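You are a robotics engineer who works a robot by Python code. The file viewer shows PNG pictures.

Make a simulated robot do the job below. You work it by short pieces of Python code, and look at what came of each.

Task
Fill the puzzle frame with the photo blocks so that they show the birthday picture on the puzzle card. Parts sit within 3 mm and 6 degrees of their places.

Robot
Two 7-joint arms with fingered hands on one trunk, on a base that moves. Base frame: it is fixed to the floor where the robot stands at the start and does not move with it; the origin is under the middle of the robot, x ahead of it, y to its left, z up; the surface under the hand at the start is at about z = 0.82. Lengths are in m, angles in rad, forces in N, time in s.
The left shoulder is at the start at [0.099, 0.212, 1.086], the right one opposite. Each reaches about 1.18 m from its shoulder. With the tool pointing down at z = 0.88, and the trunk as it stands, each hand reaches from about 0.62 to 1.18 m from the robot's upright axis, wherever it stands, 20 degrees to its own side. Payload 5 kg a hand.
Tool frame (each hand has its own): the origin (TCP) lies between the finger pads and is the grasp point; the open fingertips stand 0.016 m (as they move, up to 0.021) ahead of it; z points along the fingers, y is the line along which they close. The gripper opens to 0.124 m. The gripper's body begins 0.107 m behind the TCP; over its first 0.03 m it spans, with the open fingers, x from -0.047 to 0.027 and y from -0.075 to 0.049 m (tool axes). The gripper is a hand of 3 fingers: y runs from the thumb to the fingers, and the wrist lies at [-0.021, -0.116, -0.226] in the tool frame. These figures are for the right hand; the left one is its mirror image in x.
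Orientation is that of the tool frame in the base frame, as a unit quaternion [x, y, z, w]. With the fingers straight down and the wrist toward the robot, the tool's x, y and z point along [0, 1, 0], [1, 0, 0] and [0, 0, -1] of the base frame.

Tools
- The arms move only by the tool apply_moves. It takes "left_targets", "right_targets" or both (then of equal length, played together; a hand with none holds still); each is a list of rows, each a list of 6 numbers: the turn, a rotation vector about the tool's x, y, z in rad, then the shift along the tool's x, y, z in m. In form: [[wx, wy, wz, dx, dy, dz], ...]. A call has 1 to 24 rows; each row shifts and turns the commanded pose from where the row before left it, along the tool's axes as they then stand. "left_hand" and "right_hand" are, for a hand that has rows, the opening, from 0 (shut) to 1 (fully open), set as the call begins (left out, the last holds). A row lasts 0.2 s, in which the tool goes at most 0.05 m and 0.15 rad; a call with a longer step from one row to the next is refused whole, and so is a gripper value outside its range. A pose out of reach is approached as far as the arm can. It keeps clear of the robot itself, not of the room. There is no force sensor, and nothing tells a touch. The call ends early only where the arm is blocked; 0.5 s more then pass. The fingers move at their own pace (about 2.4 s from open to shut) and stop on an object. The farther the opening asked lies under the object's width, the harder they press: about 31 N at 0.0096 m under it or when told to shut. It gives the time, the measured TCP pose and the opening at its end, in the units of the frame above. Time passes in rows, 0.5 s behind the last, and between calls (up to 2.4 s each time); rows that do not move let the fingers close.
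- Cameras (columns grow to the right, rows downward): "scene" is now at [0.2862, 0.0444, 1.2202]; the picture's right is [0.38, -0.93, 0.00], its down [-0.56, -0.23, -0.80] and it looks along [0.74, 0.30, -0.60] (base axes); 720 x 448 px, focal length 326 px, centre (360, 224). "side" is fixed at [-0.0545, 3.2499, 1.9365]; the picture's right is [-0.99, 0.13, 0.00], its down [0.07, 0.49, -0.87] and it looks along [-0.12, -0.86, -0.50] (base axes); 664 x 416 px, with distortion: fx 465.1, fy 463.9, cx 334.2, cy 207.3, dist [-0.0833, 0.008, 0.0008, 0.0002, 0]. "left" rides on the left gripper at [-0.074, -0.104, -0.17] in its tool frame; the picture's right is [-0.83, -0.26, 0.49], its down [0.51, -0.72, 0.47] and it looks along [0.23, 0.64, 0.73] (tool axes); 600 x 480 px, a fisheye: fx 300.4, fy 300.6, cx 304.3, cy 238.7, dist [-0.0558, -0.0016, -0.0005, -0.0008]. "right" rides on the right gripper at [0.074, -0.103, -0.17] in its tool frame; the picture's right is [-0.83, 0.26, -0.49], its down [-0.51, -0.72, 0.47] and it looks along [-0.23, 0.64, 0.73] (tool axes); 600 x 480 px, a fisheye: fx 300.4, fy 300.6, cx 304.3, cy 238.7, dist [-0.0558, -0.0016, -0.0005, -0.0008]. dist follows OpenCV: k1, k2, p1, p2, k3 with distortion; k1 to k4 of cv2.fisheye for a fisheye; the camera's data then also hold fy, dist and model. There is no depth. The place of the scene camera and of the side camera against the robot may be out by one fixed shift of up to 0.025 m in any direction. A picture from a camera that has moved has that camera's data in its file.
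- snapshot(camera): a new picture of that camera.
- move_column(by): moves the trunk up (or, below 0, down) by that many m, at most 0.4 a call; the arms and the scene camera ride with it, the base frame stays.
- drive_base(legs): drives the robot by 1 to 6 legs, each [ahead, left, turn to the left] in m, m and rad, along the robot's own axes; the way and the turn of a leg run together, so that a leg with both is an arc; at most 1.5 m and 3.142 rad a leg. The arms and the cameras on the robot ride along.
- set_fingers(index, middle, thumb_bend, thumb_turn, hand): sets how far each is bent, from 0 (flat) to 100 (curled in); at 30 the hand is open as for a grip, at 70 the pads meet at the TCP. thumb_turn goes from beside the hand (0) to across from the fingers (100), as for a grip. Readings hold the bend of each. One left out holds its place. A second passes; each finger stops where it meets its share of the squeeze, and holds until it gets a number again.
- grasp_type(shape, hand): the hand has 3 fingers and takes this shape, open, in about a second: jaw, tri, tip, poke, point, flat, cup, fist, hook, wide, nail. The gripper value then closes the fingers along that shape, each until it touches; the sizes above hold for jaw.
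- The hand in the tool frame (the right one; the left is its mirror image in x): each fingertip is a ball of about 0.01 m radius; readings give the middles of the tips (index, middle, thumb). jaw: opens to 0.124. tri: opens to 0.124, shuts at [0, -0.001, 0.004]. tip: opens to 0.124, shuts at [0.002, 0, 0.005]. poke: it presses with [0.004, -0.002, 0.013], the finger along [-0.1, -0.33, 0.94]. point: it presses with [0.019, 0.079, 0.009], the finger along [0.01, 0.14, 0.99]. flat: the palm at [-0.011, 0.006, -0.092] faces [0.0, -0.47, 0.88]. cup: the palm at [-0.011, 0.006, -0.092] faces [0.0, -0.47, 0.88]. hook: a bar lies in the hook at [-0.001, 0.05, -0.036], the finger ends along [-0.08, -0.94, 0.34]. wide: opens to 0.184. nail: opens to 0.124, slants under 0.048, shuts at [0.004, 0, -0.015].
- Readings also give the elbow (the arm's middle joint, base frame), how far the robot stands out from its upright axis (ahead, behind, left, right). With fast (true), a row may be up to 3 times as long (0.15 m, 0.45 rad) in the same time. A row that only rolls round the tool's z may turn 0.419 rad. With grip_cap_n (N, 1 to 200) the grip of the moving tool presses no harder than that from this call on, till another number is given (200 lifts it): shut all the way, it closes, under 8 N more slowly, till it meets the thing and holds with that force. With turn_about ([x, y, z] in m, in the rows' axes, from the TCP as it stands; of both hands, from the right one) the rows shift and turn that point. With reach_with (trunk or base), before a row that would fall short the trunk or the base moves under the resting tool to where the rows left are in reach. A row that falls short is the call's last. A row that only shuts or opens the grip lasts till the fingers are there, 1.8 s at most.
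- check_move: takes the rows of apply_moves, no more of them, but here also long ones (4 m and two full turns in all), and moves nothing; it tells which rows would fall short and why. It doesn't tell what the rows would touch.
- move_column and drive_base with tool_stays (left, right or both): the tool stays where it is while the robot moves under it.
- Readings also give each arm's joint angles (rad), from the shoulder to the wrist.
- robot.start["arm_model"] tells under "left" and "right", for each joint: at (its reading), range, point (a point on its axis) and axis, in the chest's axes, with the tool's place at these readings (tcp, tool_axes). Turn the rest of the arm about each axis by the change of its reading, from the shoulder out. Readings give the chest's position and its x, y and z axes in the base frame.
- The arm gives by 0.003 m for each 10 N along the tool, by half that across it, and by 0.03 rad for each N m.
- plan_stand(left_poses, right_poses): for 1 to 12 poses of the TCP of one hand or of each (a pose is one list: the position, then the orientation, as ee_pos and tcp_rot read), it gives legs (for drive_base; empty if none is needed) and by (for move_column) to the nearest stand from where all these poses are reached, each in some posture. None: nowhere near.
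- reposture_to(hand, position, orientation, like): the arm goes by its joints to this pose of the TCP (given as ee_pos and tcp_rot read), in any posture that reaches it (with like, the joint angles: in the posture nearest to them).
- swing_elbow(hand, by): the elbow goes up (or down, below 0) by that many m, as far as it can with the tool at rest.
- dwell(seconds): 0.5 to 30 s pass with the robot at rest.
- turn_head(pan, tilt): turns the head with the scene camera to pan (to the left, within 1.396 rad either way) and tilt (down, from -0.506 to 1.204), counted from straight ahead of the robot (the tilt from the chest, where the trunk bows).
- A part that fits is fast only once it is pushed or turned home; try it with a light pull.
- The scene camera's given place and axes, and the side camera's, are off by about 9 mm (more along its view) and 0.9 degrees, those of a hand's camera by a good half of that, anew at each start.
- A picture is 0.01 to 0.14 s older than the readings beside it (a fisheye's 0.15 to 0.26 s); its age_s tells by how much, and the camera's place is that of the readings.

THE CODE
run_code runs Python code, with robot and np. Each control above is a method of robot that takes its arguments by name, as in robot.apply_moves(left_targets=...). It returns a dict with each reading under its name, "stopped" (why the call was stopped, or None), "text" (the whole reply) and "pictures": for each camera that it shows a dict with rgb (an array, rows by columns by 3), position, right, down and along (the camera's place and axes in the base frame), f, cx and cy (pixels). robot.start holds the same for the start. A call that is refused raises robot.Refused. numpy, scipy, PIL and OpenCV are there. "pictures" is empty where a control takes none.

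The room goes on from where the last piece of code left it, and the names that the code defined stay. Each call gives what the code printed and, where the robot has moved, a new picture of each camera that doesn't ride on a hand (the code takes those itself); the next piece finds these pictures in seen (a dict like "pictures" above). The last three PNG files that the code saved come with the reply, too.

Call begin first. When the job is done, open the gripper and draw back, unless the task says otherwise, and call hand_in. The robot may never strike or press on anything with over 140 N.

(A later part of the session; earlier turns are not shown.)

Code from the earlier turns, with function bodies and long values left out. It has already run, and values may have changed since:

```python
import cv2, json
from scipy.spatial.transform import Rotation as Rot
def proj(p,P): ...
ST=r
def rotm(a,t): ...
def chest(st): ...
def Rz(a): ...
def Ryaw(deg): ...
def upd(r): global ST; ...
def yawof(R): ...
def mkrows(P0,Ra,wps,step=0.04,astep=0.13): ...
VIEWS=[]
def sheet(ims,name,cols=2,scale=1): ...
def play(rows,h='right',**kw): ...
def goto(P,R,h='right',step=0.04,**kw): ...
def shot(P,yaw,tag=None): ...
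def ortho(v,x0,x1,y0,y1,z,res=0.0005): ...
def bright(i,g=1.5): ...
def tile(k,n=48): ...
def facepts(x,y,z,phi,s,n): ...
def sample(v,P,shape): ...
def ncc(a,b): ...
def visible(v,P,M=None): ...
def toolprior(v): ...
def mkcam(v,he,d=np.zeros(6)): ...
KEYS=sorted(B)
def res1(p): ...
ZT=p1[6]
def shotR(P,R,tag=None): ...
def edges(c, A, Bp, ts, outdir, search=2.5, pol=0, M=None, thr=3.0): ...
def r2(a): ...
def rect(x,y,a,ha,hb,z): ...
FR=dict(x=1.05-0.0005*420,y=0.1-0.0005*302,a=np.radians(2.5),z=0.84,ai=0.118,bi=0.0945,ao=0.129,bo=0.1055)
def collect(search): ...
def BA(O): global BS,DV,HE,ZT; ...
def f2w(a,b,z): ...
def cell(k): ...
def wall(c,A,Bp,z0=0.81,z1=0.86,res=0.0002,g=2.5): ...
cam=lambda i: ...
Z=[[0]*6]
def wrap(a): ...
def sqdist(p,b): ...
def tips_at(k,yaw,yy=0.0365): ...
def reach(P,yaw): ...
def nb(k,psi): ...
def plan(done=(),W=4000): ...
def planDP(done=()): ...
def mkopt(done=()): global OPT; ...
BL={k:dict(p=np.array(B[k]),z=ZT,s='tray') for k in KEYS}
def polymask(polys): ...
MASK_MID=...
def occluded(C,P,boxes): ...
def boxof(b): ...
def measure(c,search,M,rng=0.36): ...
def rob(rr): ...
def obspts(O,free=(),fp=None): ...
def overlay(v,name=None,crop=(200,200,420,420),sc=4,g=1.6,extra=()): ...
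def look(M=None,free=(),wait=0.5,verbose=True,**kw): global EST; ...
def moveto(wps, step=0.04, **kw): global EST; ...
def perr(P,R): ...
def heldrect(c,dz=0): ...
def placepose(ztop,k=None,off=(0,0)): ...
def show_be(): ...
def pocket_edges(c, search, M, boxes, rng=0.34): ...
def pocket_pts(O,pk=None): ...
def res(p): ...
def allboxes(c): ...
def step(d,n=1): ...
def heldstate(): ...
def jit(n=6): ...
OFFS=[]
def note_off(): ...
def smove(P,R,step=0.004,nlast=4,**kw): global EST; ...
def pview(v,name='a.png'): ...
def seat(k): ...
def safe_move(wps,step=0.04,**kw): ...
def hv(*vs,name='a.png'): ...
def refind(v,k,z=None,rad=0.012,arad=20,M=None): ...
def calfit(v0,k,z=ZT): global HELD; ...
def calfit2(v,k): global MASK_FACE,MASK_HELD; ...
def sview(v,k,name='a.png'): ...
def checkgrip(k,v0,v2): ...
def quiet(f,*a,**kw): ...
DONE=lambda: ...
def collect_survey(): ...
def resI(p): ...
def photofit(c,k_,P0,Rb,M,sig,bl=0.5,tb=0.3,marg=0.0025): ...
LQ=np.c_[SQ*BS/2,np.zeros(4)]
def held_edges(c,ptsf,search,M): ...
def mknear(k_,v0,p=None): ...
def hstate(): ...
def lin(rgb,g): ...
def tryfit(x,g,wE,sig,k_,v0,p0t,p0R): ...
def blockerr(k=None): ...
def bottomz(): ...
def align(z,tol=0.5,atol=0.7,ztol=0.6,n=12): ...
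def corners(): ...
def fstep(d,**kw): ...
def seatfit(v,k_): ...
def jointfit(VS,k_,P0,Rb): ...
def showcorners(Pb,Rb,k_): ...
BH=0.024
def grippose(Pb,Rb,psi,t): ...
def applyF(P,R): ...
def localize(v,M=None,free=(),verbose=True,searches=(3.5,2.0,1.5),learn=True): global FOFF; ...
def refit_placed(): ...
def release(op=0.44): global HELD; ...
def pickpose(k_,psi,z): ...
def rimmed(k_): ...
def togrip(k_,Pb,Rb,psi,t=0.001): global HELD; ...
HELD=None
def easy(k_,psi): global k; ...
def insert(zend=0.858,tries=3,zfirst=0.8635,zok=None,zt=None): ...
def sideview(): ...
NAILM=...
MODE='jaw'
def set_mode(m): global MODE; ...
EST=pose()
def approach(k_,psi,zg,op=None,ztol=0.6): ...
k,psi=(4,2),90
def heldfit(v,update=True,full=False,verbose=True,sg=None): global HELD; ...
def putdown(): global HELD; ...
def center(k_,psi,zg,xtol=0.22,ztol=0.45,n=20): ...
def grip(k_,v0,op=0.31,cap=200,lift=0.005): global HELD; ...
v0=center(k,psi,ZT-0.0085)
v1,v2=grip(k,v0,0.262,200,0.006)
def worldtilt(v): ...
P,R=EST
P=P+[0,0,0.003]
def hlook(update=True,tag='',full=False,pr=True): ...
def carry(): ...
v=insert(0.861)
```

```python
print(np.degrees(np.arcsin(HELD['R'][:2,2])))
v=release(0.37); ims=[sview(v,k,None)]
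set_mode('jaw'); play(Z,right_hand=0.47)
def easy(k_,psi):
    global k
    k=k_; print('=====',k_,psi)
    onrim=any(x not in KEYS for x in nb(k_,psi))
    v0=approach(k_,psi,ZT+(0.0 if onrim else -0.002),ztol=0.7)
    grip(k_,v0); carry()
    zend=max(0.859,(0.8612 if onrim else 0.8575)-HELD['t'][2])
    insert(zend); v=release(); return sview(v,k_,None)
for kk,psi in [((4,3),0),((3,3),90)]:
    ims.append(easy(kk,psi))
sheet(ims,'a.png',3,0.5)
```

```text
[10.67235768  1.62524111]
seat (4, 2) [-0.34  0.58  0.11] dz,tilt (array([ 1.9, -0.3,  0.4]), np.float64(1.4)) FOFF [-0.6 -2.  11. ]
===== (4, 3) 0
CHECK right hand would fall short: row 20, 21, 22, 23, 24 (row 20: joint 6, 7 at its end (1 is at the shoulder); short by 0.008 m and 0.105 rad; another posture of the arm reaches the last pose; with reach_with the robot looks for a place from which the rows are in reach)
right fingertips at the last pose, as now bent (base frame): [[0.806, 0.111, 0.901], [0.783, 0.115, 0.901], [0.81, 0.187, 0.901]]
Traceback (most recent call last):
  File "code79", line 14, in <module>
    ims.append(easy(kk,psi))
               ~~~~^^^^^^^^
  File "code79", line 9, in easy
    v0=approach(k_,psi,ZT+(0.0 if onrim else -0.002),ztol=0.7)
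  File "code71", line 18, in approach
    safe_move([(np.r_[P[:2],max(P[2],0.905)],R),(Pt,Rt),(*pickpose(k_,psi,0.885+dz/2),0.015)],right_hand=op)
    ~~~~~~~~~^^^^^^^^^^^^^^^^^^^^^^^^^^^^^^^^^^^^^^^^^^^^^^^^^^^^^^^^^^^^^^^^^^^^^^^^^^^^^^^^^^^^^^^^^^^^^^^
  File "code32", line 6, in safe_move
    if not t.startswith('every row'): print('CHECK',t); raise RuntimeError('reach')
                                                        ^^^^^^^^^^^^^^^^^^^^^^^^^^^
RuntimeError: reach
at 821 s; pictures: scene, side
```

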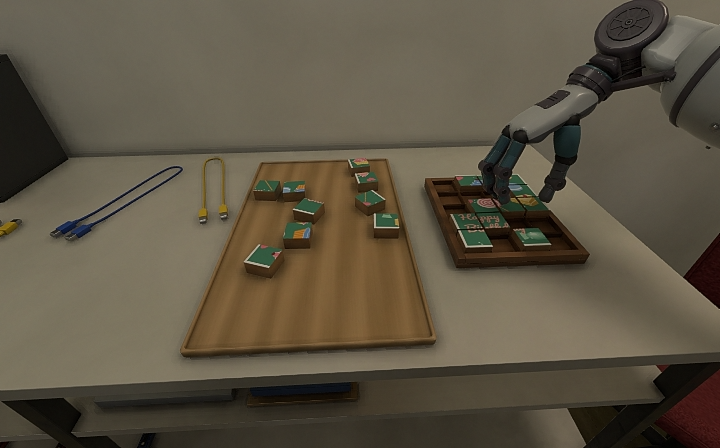

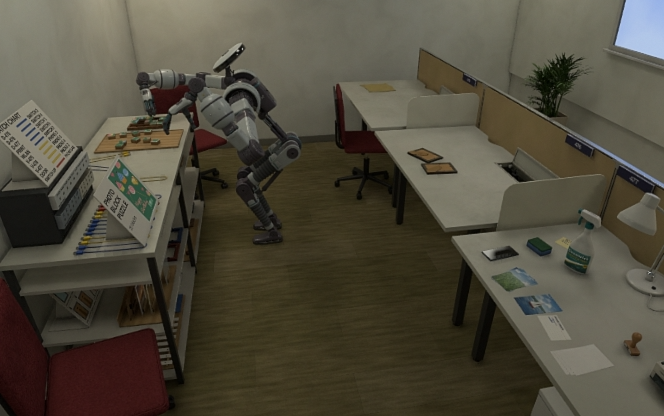

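```python
mkrows0=mkrows
def mkrows(P0,Ra,wps,step=0.04,astep=0.13):
    out=[]; Pc,Rc=np.array(P0,float),Ra
    for wp in wps:
        y0,y1=yawof(Rc),yawof(wp[1])
        if abs(y1-y0)>120: out.append(((Pc+np.array(wp[0]))/2,Ryaw((y0+y1)/2),*wp[2:]))
        out.append(wp); Pc,Rc=np.array(wp[0],float),wp[1]
    return mkrows0(P0,Ra,out,step,astep)
def safe_move(wps,step=0.04,**kw):
    rows=mkrows(*EST,wps,step)
    if len(rows)>24:
        big=mkrows(*EST,wps,0.1,0.35) if len(wps)<3 else mkrows(*EST,[w[:2] for w in wps],0.1,0.35)
    else: big=rows
    t=robot.check_move(right_targets=big[:24])['text']
    if not t.startswith('every row'): print('CHECK',t); raise RuntimeError('reach')
    r=moveto(wps,step,**kw)
    if r['stopped']: raise RuntimeError('stopped')
    return r
def carry():
    P,R=EST; zc=0.902+min(0,HELD['t'][2])
    moveto([(np.r_[P[:2],zc],R)],step=0.012)
    Pt,Rt=placepose(0.902); y0,y1=yawof(R),yawof(Rt)
    Pm=np.r_[max(0.72,(P[0]+Pt[0])/2),min(P[1],0.17),zc]
    safe_move([(Pm,Rz(np.radians(0.6*(y1-y0)))@R)],step=0.025); hlook(pr=MODE=='nail')
    safe_move([placepose(0.90),(*placepose(0.886),0.01)],step=0.025)
    v,e,a=hlook(tag='hover'); OFFS.clear(); note_off(); return v,e,a
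for kk,psi in [((4,3),0),((3,3),90)]:
    ims.append(easy(kk,psi))
sheet(ims,'a.png',3,0.5)
```

```text
===== (4, 3) 0
at grip (4, 3) (array([0.61, 0.4 , 0.11]), array([0.35, 0.26, 0.39])) lsd [0.06 0.1  0.17]
  width 0.038 t [-3.75 -1.13 -0.06] p 1.0 [[0.0081, 0.0289, 0.0048], [-0.0158, 0.0286, 0.0052], [0.0, -0.032, 0.0032]]
  held n 15 med 0.10 photo 1.0 shift [0.05 0.08 0.05] [-0.4   0.53 -0.28] sd [0.52 0.76 1.24 0.79 0.99 0.43]
hover [  0.52  -2.42 885.31] [0.2 0.  0.6] | hand [-0.01 -0.05  0.01] [ 0.1 -0.   0.1] e0.14 p0.9 w 0.04 tz -0.02
 aligned 7 [  0.25  -0.22 868.94] [ 0.1  0.  -0.3]
  cmd 863.5 [ -0.44  -0.28 863.67] free [ -0.2  -0.5 863.4] [-0.5 -0.1  0.2] hand [-0.2  0.2  0.3] [-0.1 -0.4 -0.3] tcp 863.6
  cmd 861.5 [ -0.41  -0.26 861.59] free [ -0.2  -0.4 861.4] [-0.3 -0.2  0.1] hand [-0.2  0.2  0.2] [-0.2 -0.2 -0.2] tcp 861.5
seat (4, 3) [-0.42  0.21  0.26] dz,tilt (array([ 0.3,  0.3, -0. ]), np.float64(1.5)) FOFF [-1.1 -2.1  9. ]
===== (3, 3) 90
at grip (3, 3) (array([-0.71, -0.26,  0.3 ]), array([ 0.06, -0.04, -0.06])) lsd [0.09 0.12 0.19]
  width 0.0408 t [-2.4  -0.85  0.14] p 1.2 [[0.0093, 0.0286, 0.0053], [-0.0166, 0.0292, 0.0056], [-0.0003, -0.0304, 0.0031]]
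  held n 16 med 0.13 photo 1.3 shift [-0.28 -0.62 -0.08] [0.03 1.31 0.19] sd [0.37 0.51 0.84 0.56 0.55 0.24]
hover [  0.42  -4.63 886.59] [-0.7 -0.1  1. ] | hand [ 0.29 -0.23  0.09] [ 0.6 -0.2 -0.4] e0.23 p1.4 w 0.0409 tz 0.58
 aligned 5 [ -0.07   0.32 869.46] [-0.1  0.1  0.3]
  cmd 863.5 [  0.34   4.23 865.15] free [ -0.4   5.3 865.4] [ 6.2  0.2 -0.3] hand [-0.8  2.2 -0.8] [-6.2  0.2  0.2] tcp 865.0
 out [ -0.16   4.05 873.73] [ 6.   0.6 -0.4] | hand [-0.76  2.23  0.02] [-6.2  0.6  0.4] e0.15 p1.3 w 0.0367 tz 0.40
 aligned 11 [ -0.17   0.4  868.42] [-0.   0.   0.2]
  cmd 863.5 [ -0.17  -0.57 862.68] free [  0.2  -0.1 862. ] [ 0.2 -0.1  0.3] hand [-0.3  0.4  0.7] [-0.2 -0.1 -0. ] tcp 862.9
  cmd 861.5 [ -0.13  -0.63 861.56] free [  0.3  -0.1 860.7] [ 0.3 -0.1  0.3] hand [-0.4  0.5  0.9] [-0.3 -0.2 -0. ] tcp 861.8
seat (3, 3) [ 0.12 -0.45  0.35] dz,tilt (array([-0.1, -0.5, -0.1]), np.float64(1.6)) FOFF [-0.4 -2.2 11. ]
at 916 s; pictures: scene, side, a.png
```

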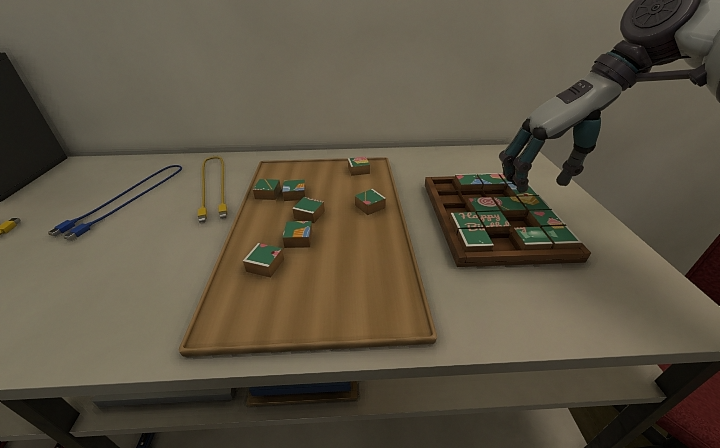

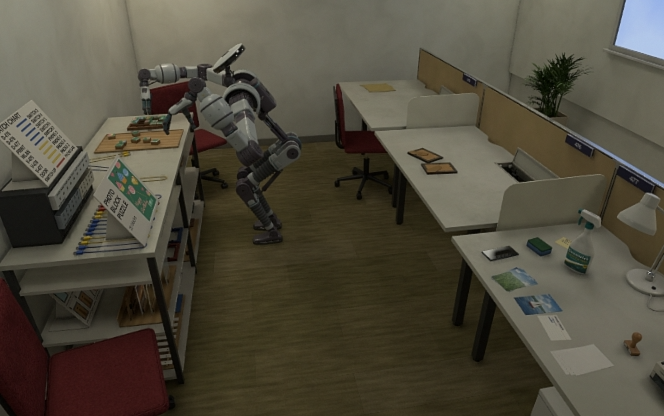

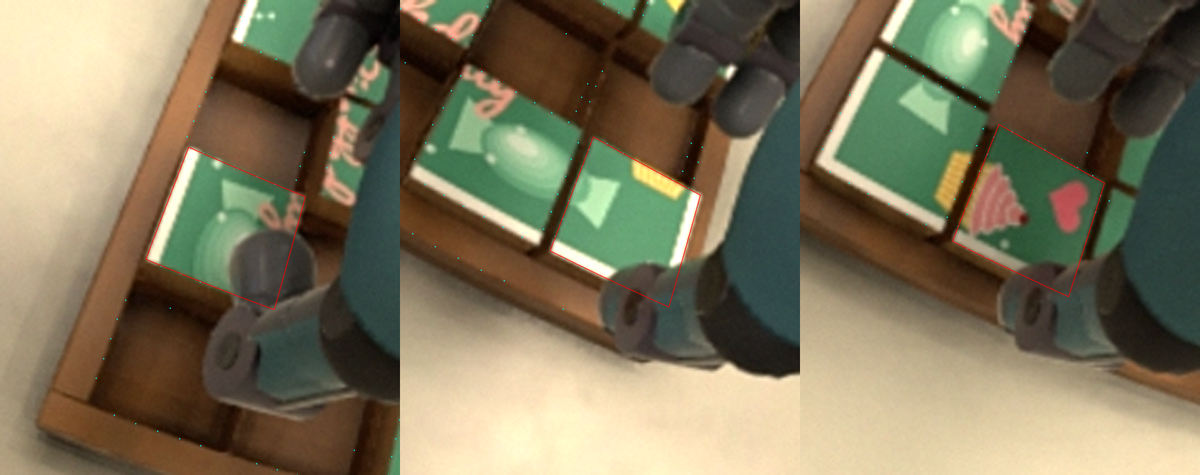

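```python
ims=[]
for kk,psi in [((0,0),0),((1,0),-90)]:
    ims.append(easy(kk,psi))
sheet(ims,'a.png',3,0.5)
```

```text
===== (0, 0) 0
at grip (0, 0) (array([-0.78, -1.3 , -0.41]), array([-0.35,  0.1 , -0.1 ])) lsd [0.23 0.18 0.33]
  width 0.0404 t [-4.17 -1.85 -0.44] p 1.0 [[0.0087, 0.0268, 0.0048], [-0.0159, 0.0288, 0.004], [-0.0012, -0.033, 0.0023]]
  held n 15 med 0.09 photo 0.9 shift [-0.39 -0.38  0.07] [-1.91 -0.14 -0.17] sd [0.62 0.92 1.44 1.   1.67 0.42]
  loc n 162 9 med 0.13 D [ 0.3  0.4 -1.2  0.2 -0.4 -1. ] {'fi': 0.69}
hover [ -0.68  -0.01 882.68] [0.2 0.  0.9] | hand [-0.25  0.17  0.01] [ 0.  -0.  -0.4] e0.23 p0.9 w 0.0401 tz -0.43
  loc n 167 6 med 0.11 D [ 0.5  0.4 -0.9  0.4 -0.6  0.4] {'fi': 0.66}
  loc n 166 6 med 0.13 D [ 0.4  0.4 -0.6  0.5 -0.5  0.9] {'fi': 0.66}
  loc n 137 6 med 0.14 D [ 0.  -0.1 -0.8  0.5 -0.6 -0.1] {'fi': 0.7}
  loc n 136 6 med 0.13 D [ 0.2 -0.  -0.8  0.3 -0.6 -0.6] {'fi': 0.8}
  loc n 136 6 med 0.12 D [ 0.1  0.  -0.7  0.4 -0.5 -0.4] {'fi': 0.75}
  loc n 133 7 med 0.13 D [-0.4 -0.4  0.   0.2 -0.5 -0.8] {'fi': 0.78}
  loc n 137 7 med 0.13 D [-0.6 -0.2 -0.6  0.4 -0.6 -0.7] {'fi': 0.67}
  loc n 136 6 med 0.14 D [ 0.6 -0.  -0.3  0.3 -0.7  0.1] {'fi': 0.69}
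 aligned 12 [ -0.51   0.1  868.5 ] [ 0.1 -0.1 -0.2]
  loc n 132 6 med 0.14 D [-0.6  0.6 -0.   0.1 -0.5 -0.8] {'fi': 0.65}
  cmd 863.5 [  0.03  -1.44 865.35] free [ -0.1  -1.1 865.4] [0.8 0.1 0.1] hand [-1.2  0.4 -0. ] [ 0.3  0.7 -0.2] tcp 865.0
   caught, shift [-0.   0.8]
  loc n 132 6 med 0.14 D [-0.4  0.4 -0.   0.1 -0.4 -0.9] {'fi': 0.71}
  cmd 863.5 [  0.18  -1.29 865.36] free [  0.   -1.2 865.5] [0.3 0.2 0.4] hand [-1.4  0.4 -0.1] [ 0.3  0.1 -0.6] tcp 865.0
   caught, shift [-0.2  1.4]
  cmd 863.5 [  0.22  -1.93 863.42] free [ -0.5   0.3 863.7] [ 4.1  1.5 -1.2] hand [-2.4  0.4 -0.3] [1.9 3.8 0.6] tcp 863.0
   caught, shift [0.  1.4]
  loc n 133 6 med 0.14 D [-0.3 -0.1  0.   0.1 -0.3 -0.1] {'fi': 0.65}
  cmd 863.5 [  0.12  -1.55 863.64] free [ -0.1  -0.6 863.9] [ 1.4 -0.1  0. ] hand [-2.4  0.4 -0.2] [ 0.2  1.7 -0.1] tcp 863.2
  loc n 133 6 med 0.14 D [ 0.1 -0.2 -0.6  0.4 -0.4 -0.4] {'fi': 0.81}
  cmd 861.6 [  0.3   -2.01 863.19] free [  0.2  -0.2 863.7] [ 2.7 -0.8  0.2] hand [-2.6  0.6 -0.5] [-0.5  2.9 -0.3] tcp 862.7
   caught, shift [0.2 1.4]
  loc n 132 6 med 0.13 D [ 0.2 -0.2 -0.7  0.6 -0.5  0.2] {'fi': 0.82}
  cmd 861.6 [  0.3   -2.09 862.93] free [ -0.9  -0.8 863.1] [ 1.9  2.2 -1.1] hand [-3.1  0.7 -0.2] [2.5 2.1 1. ] tcp 862.5
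   caught, shift [-0.6  1.4]
  loc n 132 6 med 0.12 D [ 0.  -0.3 -0.5  0.3 -0.3 -0. ] {'fi': 0.72}
  cmd 861.6 [  0.63  -2.25 862.97] free [ -0.5  -1.  863.4] [ 1.9  1.5 -0.7] hand [-3.   1.  -0.4] [1.9 2.  0.6] tcp 862.5
   caught, shift [-1.4  1.4]
  loc n 134 6 med 0.14 D [ 0.  -0.3 -0.6  0.3 -0.4 -0.3] {'fi': 0.74}
  cmd 861.6 [  0.54  -2.31 862.92] free [ -0.8  -1.1 863.3] [ 1.8  1.5 -0.7] hand [-3.1  0.9 -0.3] [1.9 1.9 0.6] tcp 862.5
   caught, shift [-1.4  1.4]
  loc n 134 6 med 0.14 D [ 0.  -0.2 -0.5  0.3 -0.4  0.3] {'fi': 0.69}
  cmd 861.6 [  0.42  -2.44 862.85] free [ -0.8  -1.7 863.2] [ 0.9  1.4 -0.6] hand [-3.3  0.8 -0.4] [1.8 1.  0.5] tcp 862.4
  loc n 167 8 med 0.14 D [ 0.8  0.4  0.1 -0.3 -0.4  0.9] {'fi': 0.71}
seat (0, 0) [ 1.65  0.87 -3.12] dz,tilt (array([ 2.5, -3.5,  1.4]), np.float64(18.0)) FOFF [-0.5 -2.1  9.4]
  loc n 189 12 med 0.13 D [ 0.8  0.3  0.1 -1.  -0.2  1.1] {(0, 0): 0.68}
===== (1, 0) -90
at grip (1, 0) (array([1.18, 0.1 , 0.34]), array([ 0.14, -0.19,  0.44])) lsd [0.22 0.41 0.57]
  width 0.0399 t [-3.84 -2.2   0.07] p 1.2 [[0.0078, 0.0284, 0.0054], [-0.0151, 0.03, 0.0049], [0.0008, -0.0316, 0.0027]]
  held n 14 med 0.12 photo 1.1 shift [ 0.17  0.2  -0.45] [-0.81  0.54 -0.44] sd [0.43 0.6  1.03 0.69 0.88 0.32]
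  loc n 166 0 med 0.18 D [-0.7  0.6 -0.4  0.4  0.6  1.2] {(0, 0): 0.85}
hover [  0.75  -1.1  883.49] [ 0.1 -0.8  0.7] | hand [0.01 0.03 0.03] [0.1 0.9 0.1] e0.15 p1.1 w 0.0396 tz 0.13
  loc n 144 2 med 0.17 D [ 0.4 -0.1  0.1  0.4  0.5 -1.2] {(0, 0): 0.93}
  loc n 95 2 med 0.19 D [-1.4  0.5 -0.3  0.   0.6 -1.4] {(0, 0): 0.93}
  loc n 94 2 med 0.17 D [-1.   0.3  0.2  0.   0.7 -1.1] {(0, 0): 0.96}
  loc n 92 2 med 0.16 D [ 0.8 -0.  -0.2 -0.2  0.3 -1.6] {(0, 0): 0.86}
  loc n 93 2 med 0.16 D [-0.   0.9 -0.3  0.1  0.3 -1. ] {(0, 0): 0.7}
 aligned 3 [ -0.24  -0.24 868.83] [-0.1  0.4 -0.3]
  loc n 90 1 med 0.15 D [-0.  -0.5  0.  -0.   0.6 -0.9] {(0, 0): 0.8}
  cmd 863.5 [  0.23  -0.23 863.57] free [  0.9  -0.1 863.8] [-0.4 -1.3 -0. ] hand [ 0.2 -0.2 -0.2] [-0.1  1.2 -0.3] tcp 863.7
  loc n 91 1 med 0.16 D [-0.1  0.3  0.2 -0.2  0.5 -0.3] {(0, 0): 0.8}
  cmd 861.5 [  0.28  -0.24 861.4 ] free [  1.1  -0.1 861.7] [-0.3 -1.6  0. ] hand [ 0.3 -0.3 -0.3] [-0.2  1.5 -0.3] tcp 861.5
  loc n 177 0 med 0.18 D [-0.1 -0.4 -0.2  0.4  0.1  1.1] {(0, 0): 0.95}
seat (1, 0) [-0.2  -0.14  1.08] dz,tilt (array([-0.2, -0. , -0.5]), np.float64(2.1)) FOFF [-1.  -1.6  8.4]
  loc n 227 7 med 0.14 D [-0.4 -0.4  0.2  0.5  0.   2.4] {(0, 0): 0.84}
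at 993 s; pictures: scene, side, a.png
```

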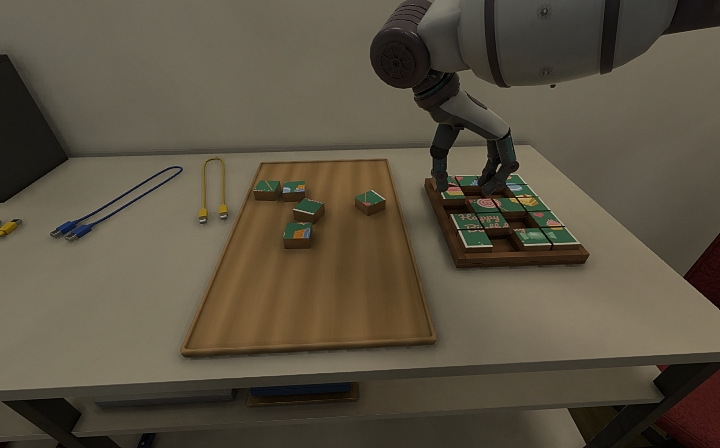

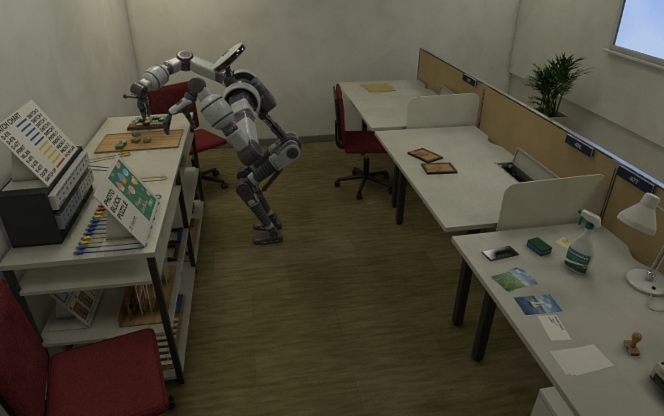

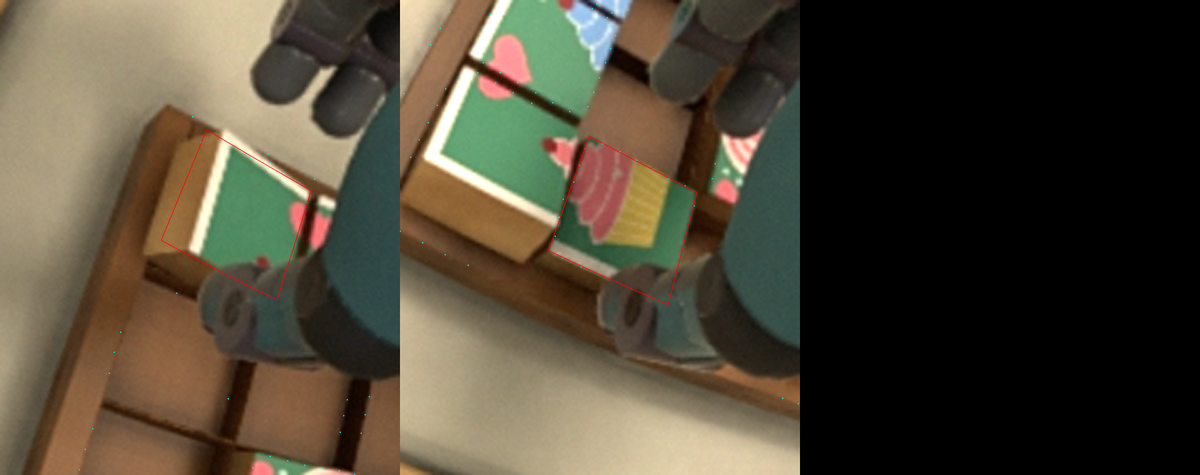

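```python
k=(0,0); ck=cell(k); BL[k]['s']='stuck'
VS=[]
for P,y in [([ck[0]-0.05,ck[1]-0.06,0.9],-80),([ck[0]+0.02,ck[1]-0.04,0.9],0),([ck[0]+0.06,ck[1]+0.04,0.9],70)]:
    safe_move([(np.array(P),Ryaw(y))]); VS.append(look())
res_=[]
for tx in (12,16):
    for dy in (-0.006,-0.003):
        res_.append(jointfit(VS,k,np.r_[ck+[0,dy],0.861],Rz(FR['a'])@rotm([1,0,0],np.radians(tx))))
print([o[2:] for o in res_]); Pb,Rb=min(res_,key=lambda o:o[2])[:2]; showcorners(Pb,Rb,k)
def multi(VS,Pb,Rb,k_,name='a.png'):
    ims=[]
    for x in VS:
        u=proj(x['c'],Pb)[0].astype(int); cr=(max(0,u[0]-55),u[1]-50,max(0,u[0]-55)+105,u[1]+55)
        x2=dict(x); x2['O']=[]
        im=overlay(x2,None,cr,6,2.2,extra=[(Pb+LQ@Rb.T,(255,0,0))]); f=lambda P:((proj(x['c'],P)-cr[:2]+0.5)*6-0.5)
        for P,col in ((Pb+(LQ-[0,0,BH])@Rb.T,(255,255,0)),(rect(*cell(k_),FR['a'],.0229,.0229,.8435),(0,255,255))):
            for q in f(P): cv2.drawMarker(im,tuple(np.round(q).astype(int)),col,cv2.MARKER_CROSS,9,1)
        ims.append(im)
    sheet(ims,name,3)
multi(VS,Pb,Rb,k)
```

```text
loc n 221 10 med 0.16 D [-0.2  0.2 -1.3 -0.6  0.5 -1.4] 
  loc n 161 9 med 0.10 D [ 0.2 -0.1  0.2 -1.2 -0.2  1.3] 
  loc n 180 4 med 0.13 D [-0.5 -0.5 -0.7 -0.   0.   1.9] 
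[(np.float64(1.2863138127615428), 3), (np.float64(1.2863138141275945), 3), (np.float64(1.286313806610698), 3), (np.float64(1.286313806894736), 3)]
[18.1 -0.1  0.8]
[[ 20.9  26.9 845.7]
 [ 21.5 -14.6 832.1]
 [-22.1 -15.2 831.9]
 [-22.7  26.3 845.5]]
at 1001 s; pictures: scene, side, a.png
```

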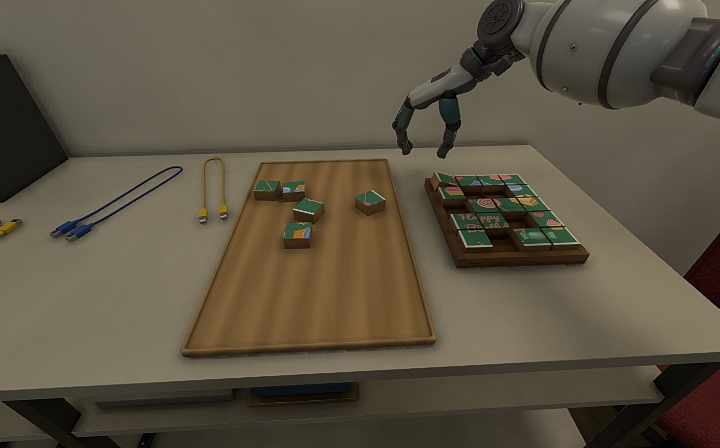

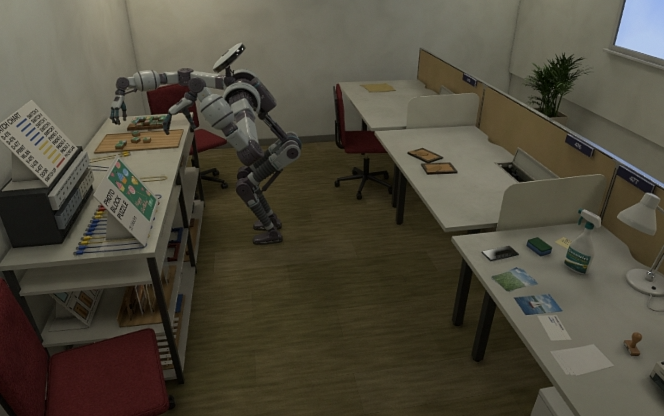

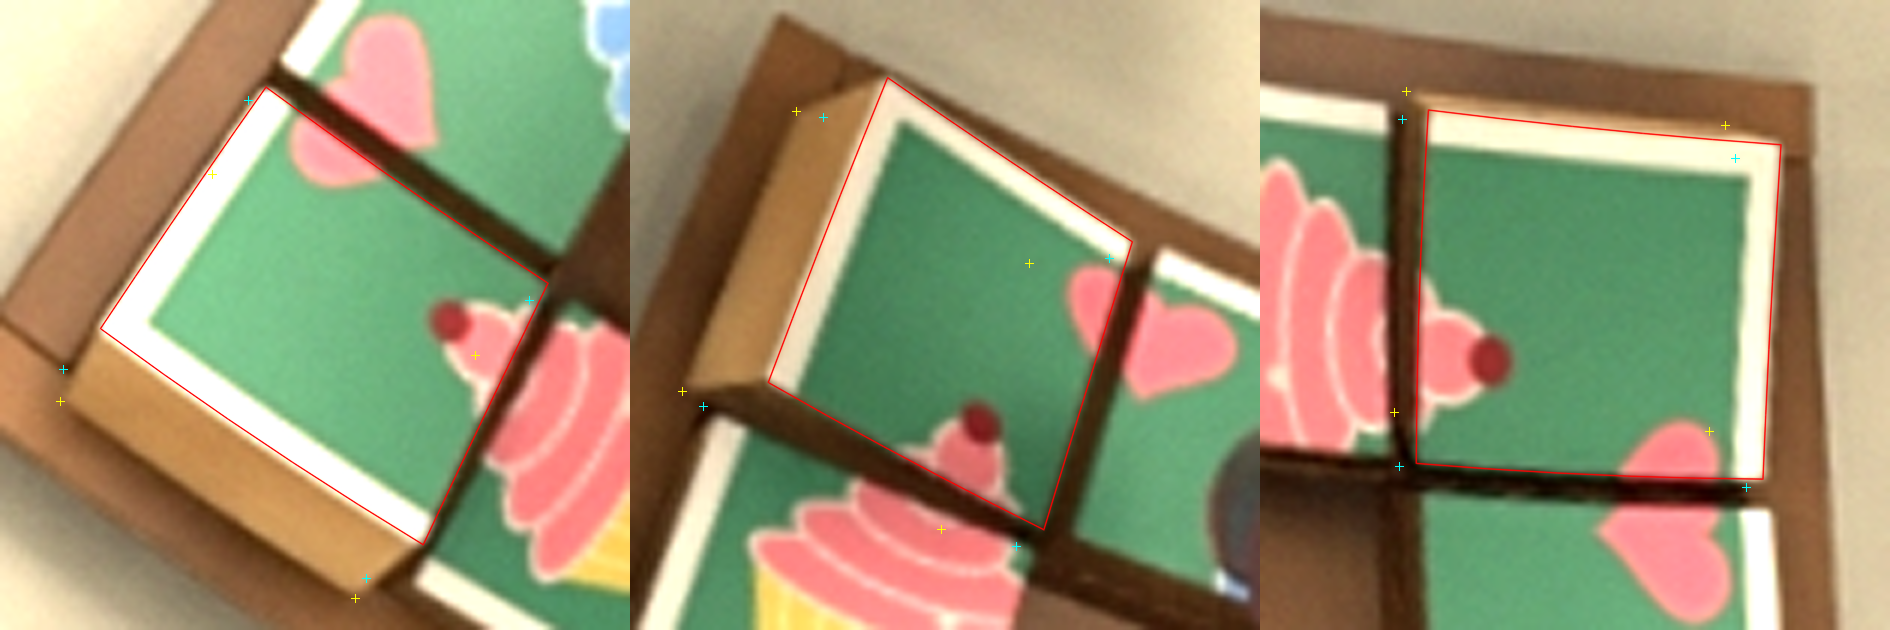

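```python
safe_move([(np.r_[ck+[0,0.045],0.92],Ryaw(92.7))])
r=upd(robot.grasp_type(shape='poke',hand='right')); r=play(Z*2); print(r['right_fingertips'],r['right_bend'])
v=look(); overlay(v,'a.png',(100,100,500,480),2.5,2)
```

```text
[[0.0047, 0.0015, 0.0033], [-0.0131, -0.0044, -0.0572], [0.0093, -0.0021, -0.0499]] [71.0, 93.0, 100.0, 100.0]
  loc n 280 15 med 0.14 D [ 0.   0.9 -0.6 -0.1  1.6  1.4]
at 1005 s; pictures: scene, side, a.png
```

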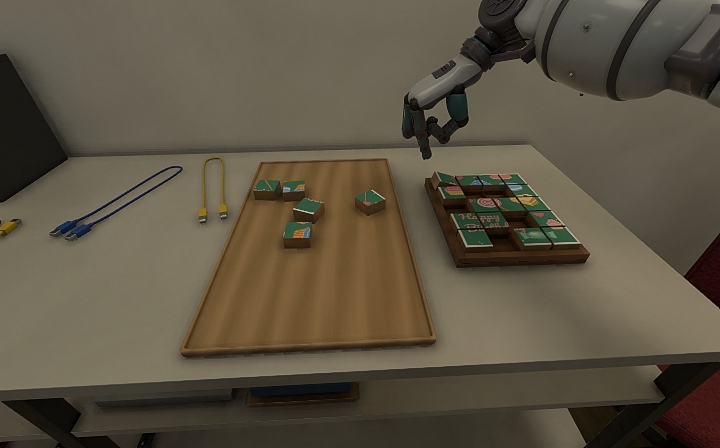

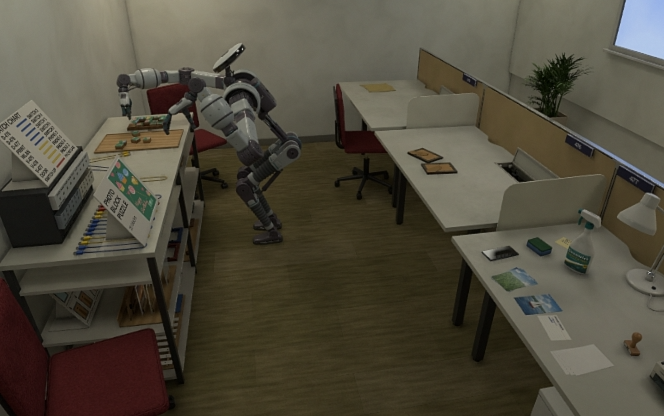

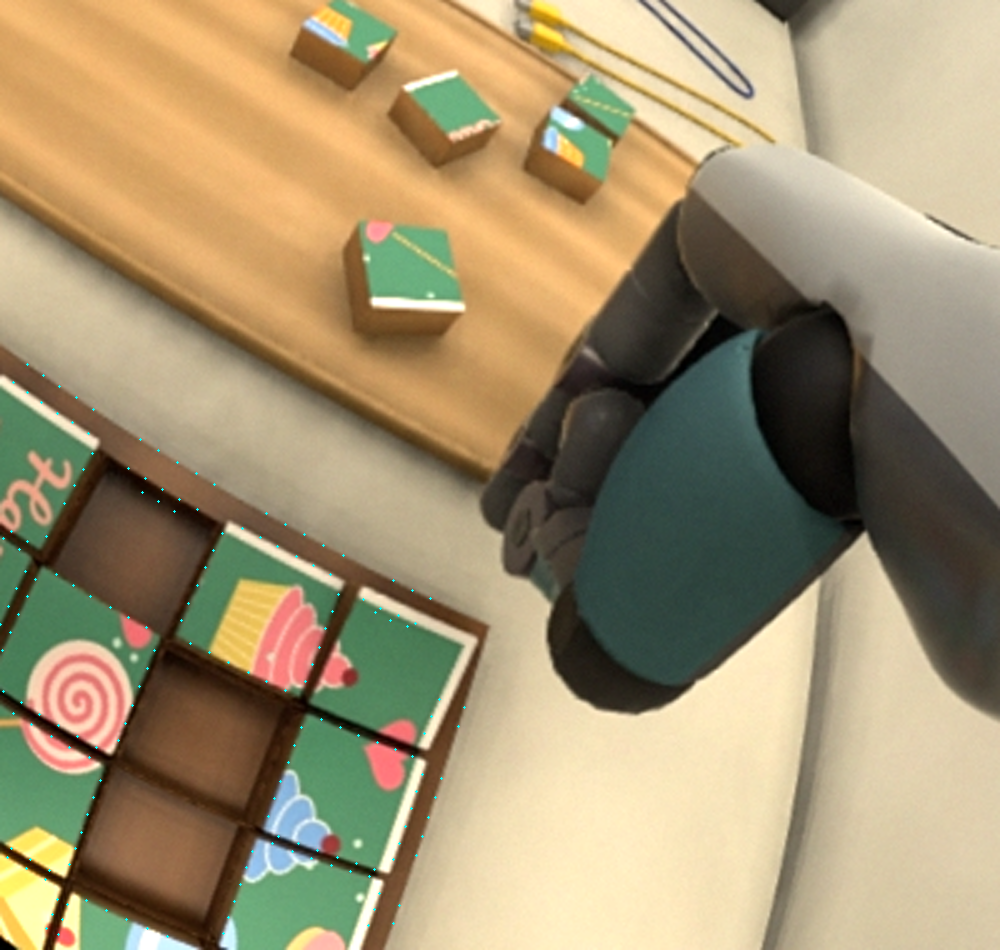

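```python
TIP=np.array([0.0047,0.0015,0.0033]); RP=Ryaw(92.7)
MASK_POKE=polymask([[[287,300],[305,258],[335,215],[362,178],[385,150],[425,150],[600,225],[600,480],[530,480],[520,400],[470,380],[440,325],[375,385],[345,390],[315,370],[312,345],[296,335]]])
def tippose(k_,a,b,z,R=None):
    R=RP if R is None else R
    return np.r_[cell(k_)+r2(FR['a'])@[a/1000,b/1000],z/1000]-R@TIP,R
def tipnow(k_):
    P,R=EST; q=P+R@TIP; return np.r_[r2(-FR['a'])@(q[:2]-cell(k_)),q[2]]*1000
def plook(k_):
    v=look(M=MASK_POKE,verbose=False); print('tip',tipnow(k_).round(1),'D',(v['D']*1000).round(1),ST['right_fingertips'][0]); return v
def pcrop(v): return cv2.resize(bright(v['rgb'][260:400,220:360],2.2),None,fx=4,fy=4,interpolation=cv2.INTER_CUBIC)
moveto([tippose(k,-0.6,39,880)],step=0.015); plook(k); OFFS.clear(); note_off()
smove(*tippose(k,-0.6,38,860),step=0.006); v=plook(k); note_off(); ims=[pcrop(v)]
for b in (32,29,27):
    smove(*tippose(k,-0.6,b,860),step=0.001); v=plook(k); ims.append(pcrop(v))
sheet(ims,'a.png',2)
```

```text
tip [ -0.4  39.8 880.2] D [0.2 0.3 0.  0.  1.8 0.8] [0.0041, 0.0011, 0.0041]
tip [ -2.2  37.5 859.6] D [0.6 0.7 0.2 0.1 1.5 1.2] [0.0052, 0.0007, 0.0043]
tip [ -1.3  31.8 859.7] D [ 0.2 -0.1 -0.5  0.3  1.5  0.8] [0.0052, 0.0007, 0.0043]
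tip [ -1.5  28.1 859.9] D [ 0.1  0.9 -0.4  0.3  1.6  1. ] [0.0041, 0.0021, 0.0044]
  loc n 265 11 med 0.15 D [ 0.3  0.8  0.8  0.2  2.1 -0.1] {(0, 1): 0.65}
tip [ -1.7  26.1 860.3] D [ 0.3  0.8  0.8  0.2  2.1 -0.1] [0.0047, 0.0035, 0.0041]
at 1013 s; pictures: scene, side, a.png
```

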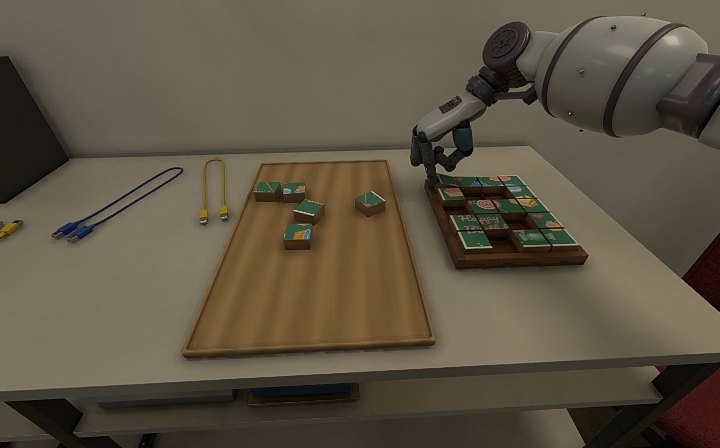

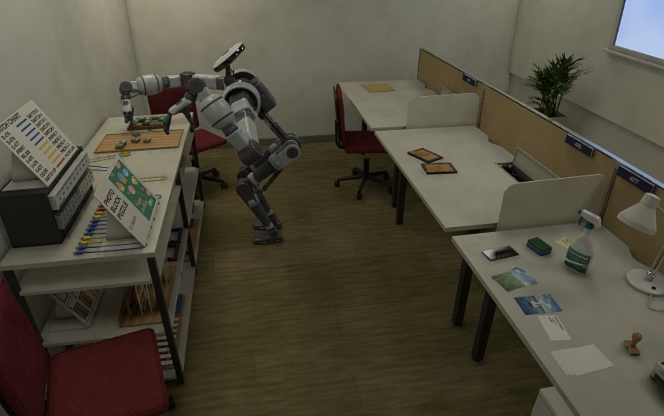

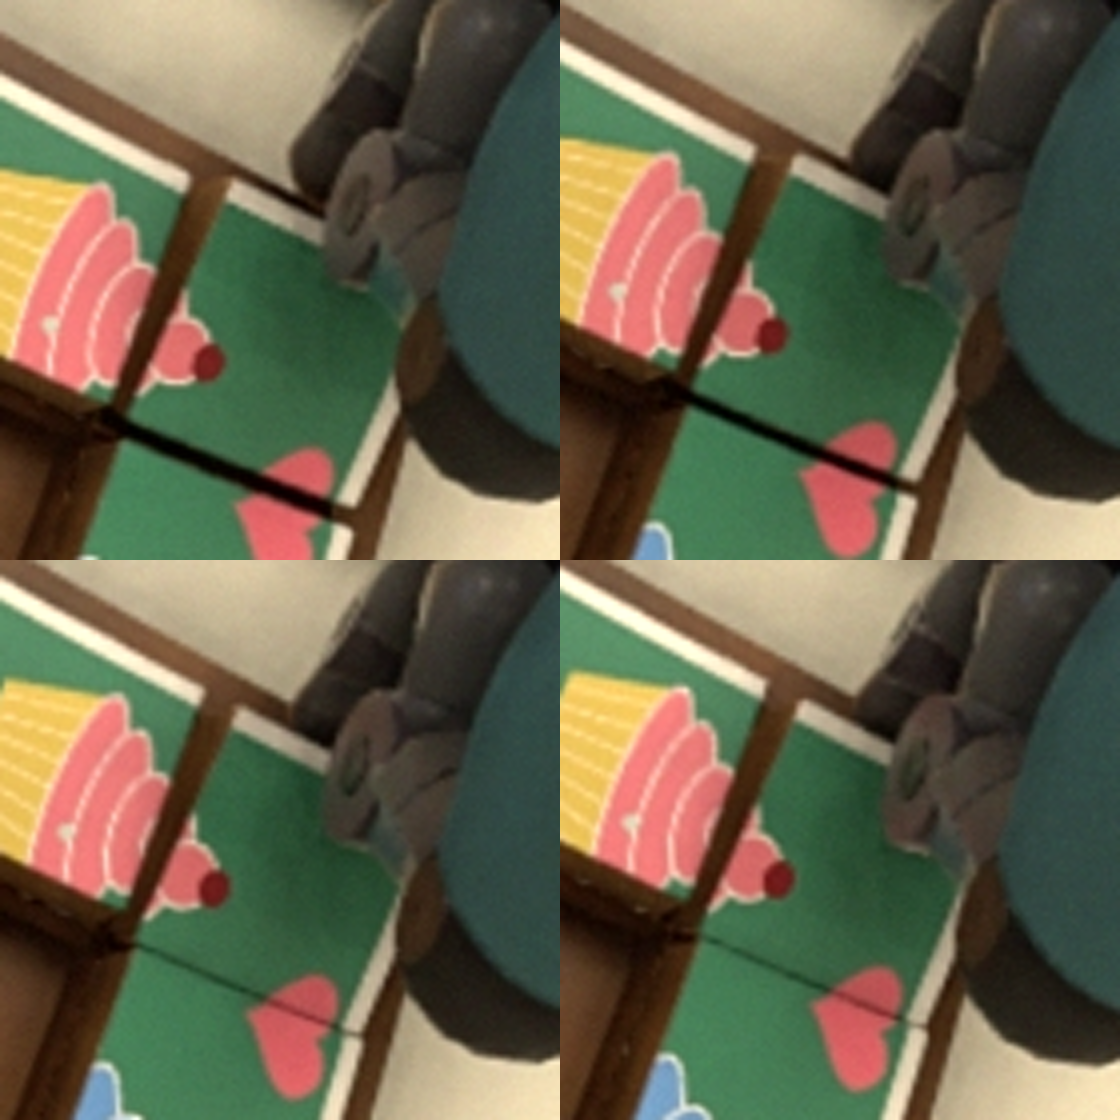

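```python
smove(*tippose(k,-0.6,36,862),step=0.004); moveto([tippose(k,-0.6,36,900)],step=0.015)
VS=[]
_m=MASK_MID; MASK_MID=MASK_POKE
for P,y in [([ck[0]-0.05,ck[1]-0.06,0.9],-60),([ck[0]+0.05,ck[1]+0.03,0.9],60)]:
    safe_move([(np.array(P),Ryaw(y))]); VS.append(look())
Pb,Rb,s,n=jointfit(VS,k,np.r_[ck+[0,-0.005],0.861],Rz(FR['a'])@rotm([1,0,0],np.radians(16))); print(s,n); showcorners(Pb,Rb,k); multi(VS,Pb,Rb,k)
print((r2(-FR['a'])@((Pb+LQ@Rb.T)[:,:2]-ck).T).T*1000,(Pb+LQ@Rb.T)[:,2])
```

```text
loc n 236 10 med 0.13 D [-0.1 -0.2 -0.5 -0.3  2.  -1. ] 
  loc n 185 6 med 0.14 D [-0.4 -0.3  0.3 -0.1 -0.   0.8] 
1.1203228834687906 2
[0.3 0.2 0.3]
[[ 21.2  22.  832.1]
 [ 21.4 -21.6 831.8]
 [-22.2 -21.8 832. ]
 [-22.4  21.8 832.2]]
[[ 21.27273692  21.9077768 ]
 [ 21.50018985 -21.74570109]
 [-22.15385199 -21.97383697]
 [-22.38130492  21.67964093]] [0.85608373 0.85583186 0.85594972 0.85620159]
at 1026 s; pictures: scene, side, a.png
```

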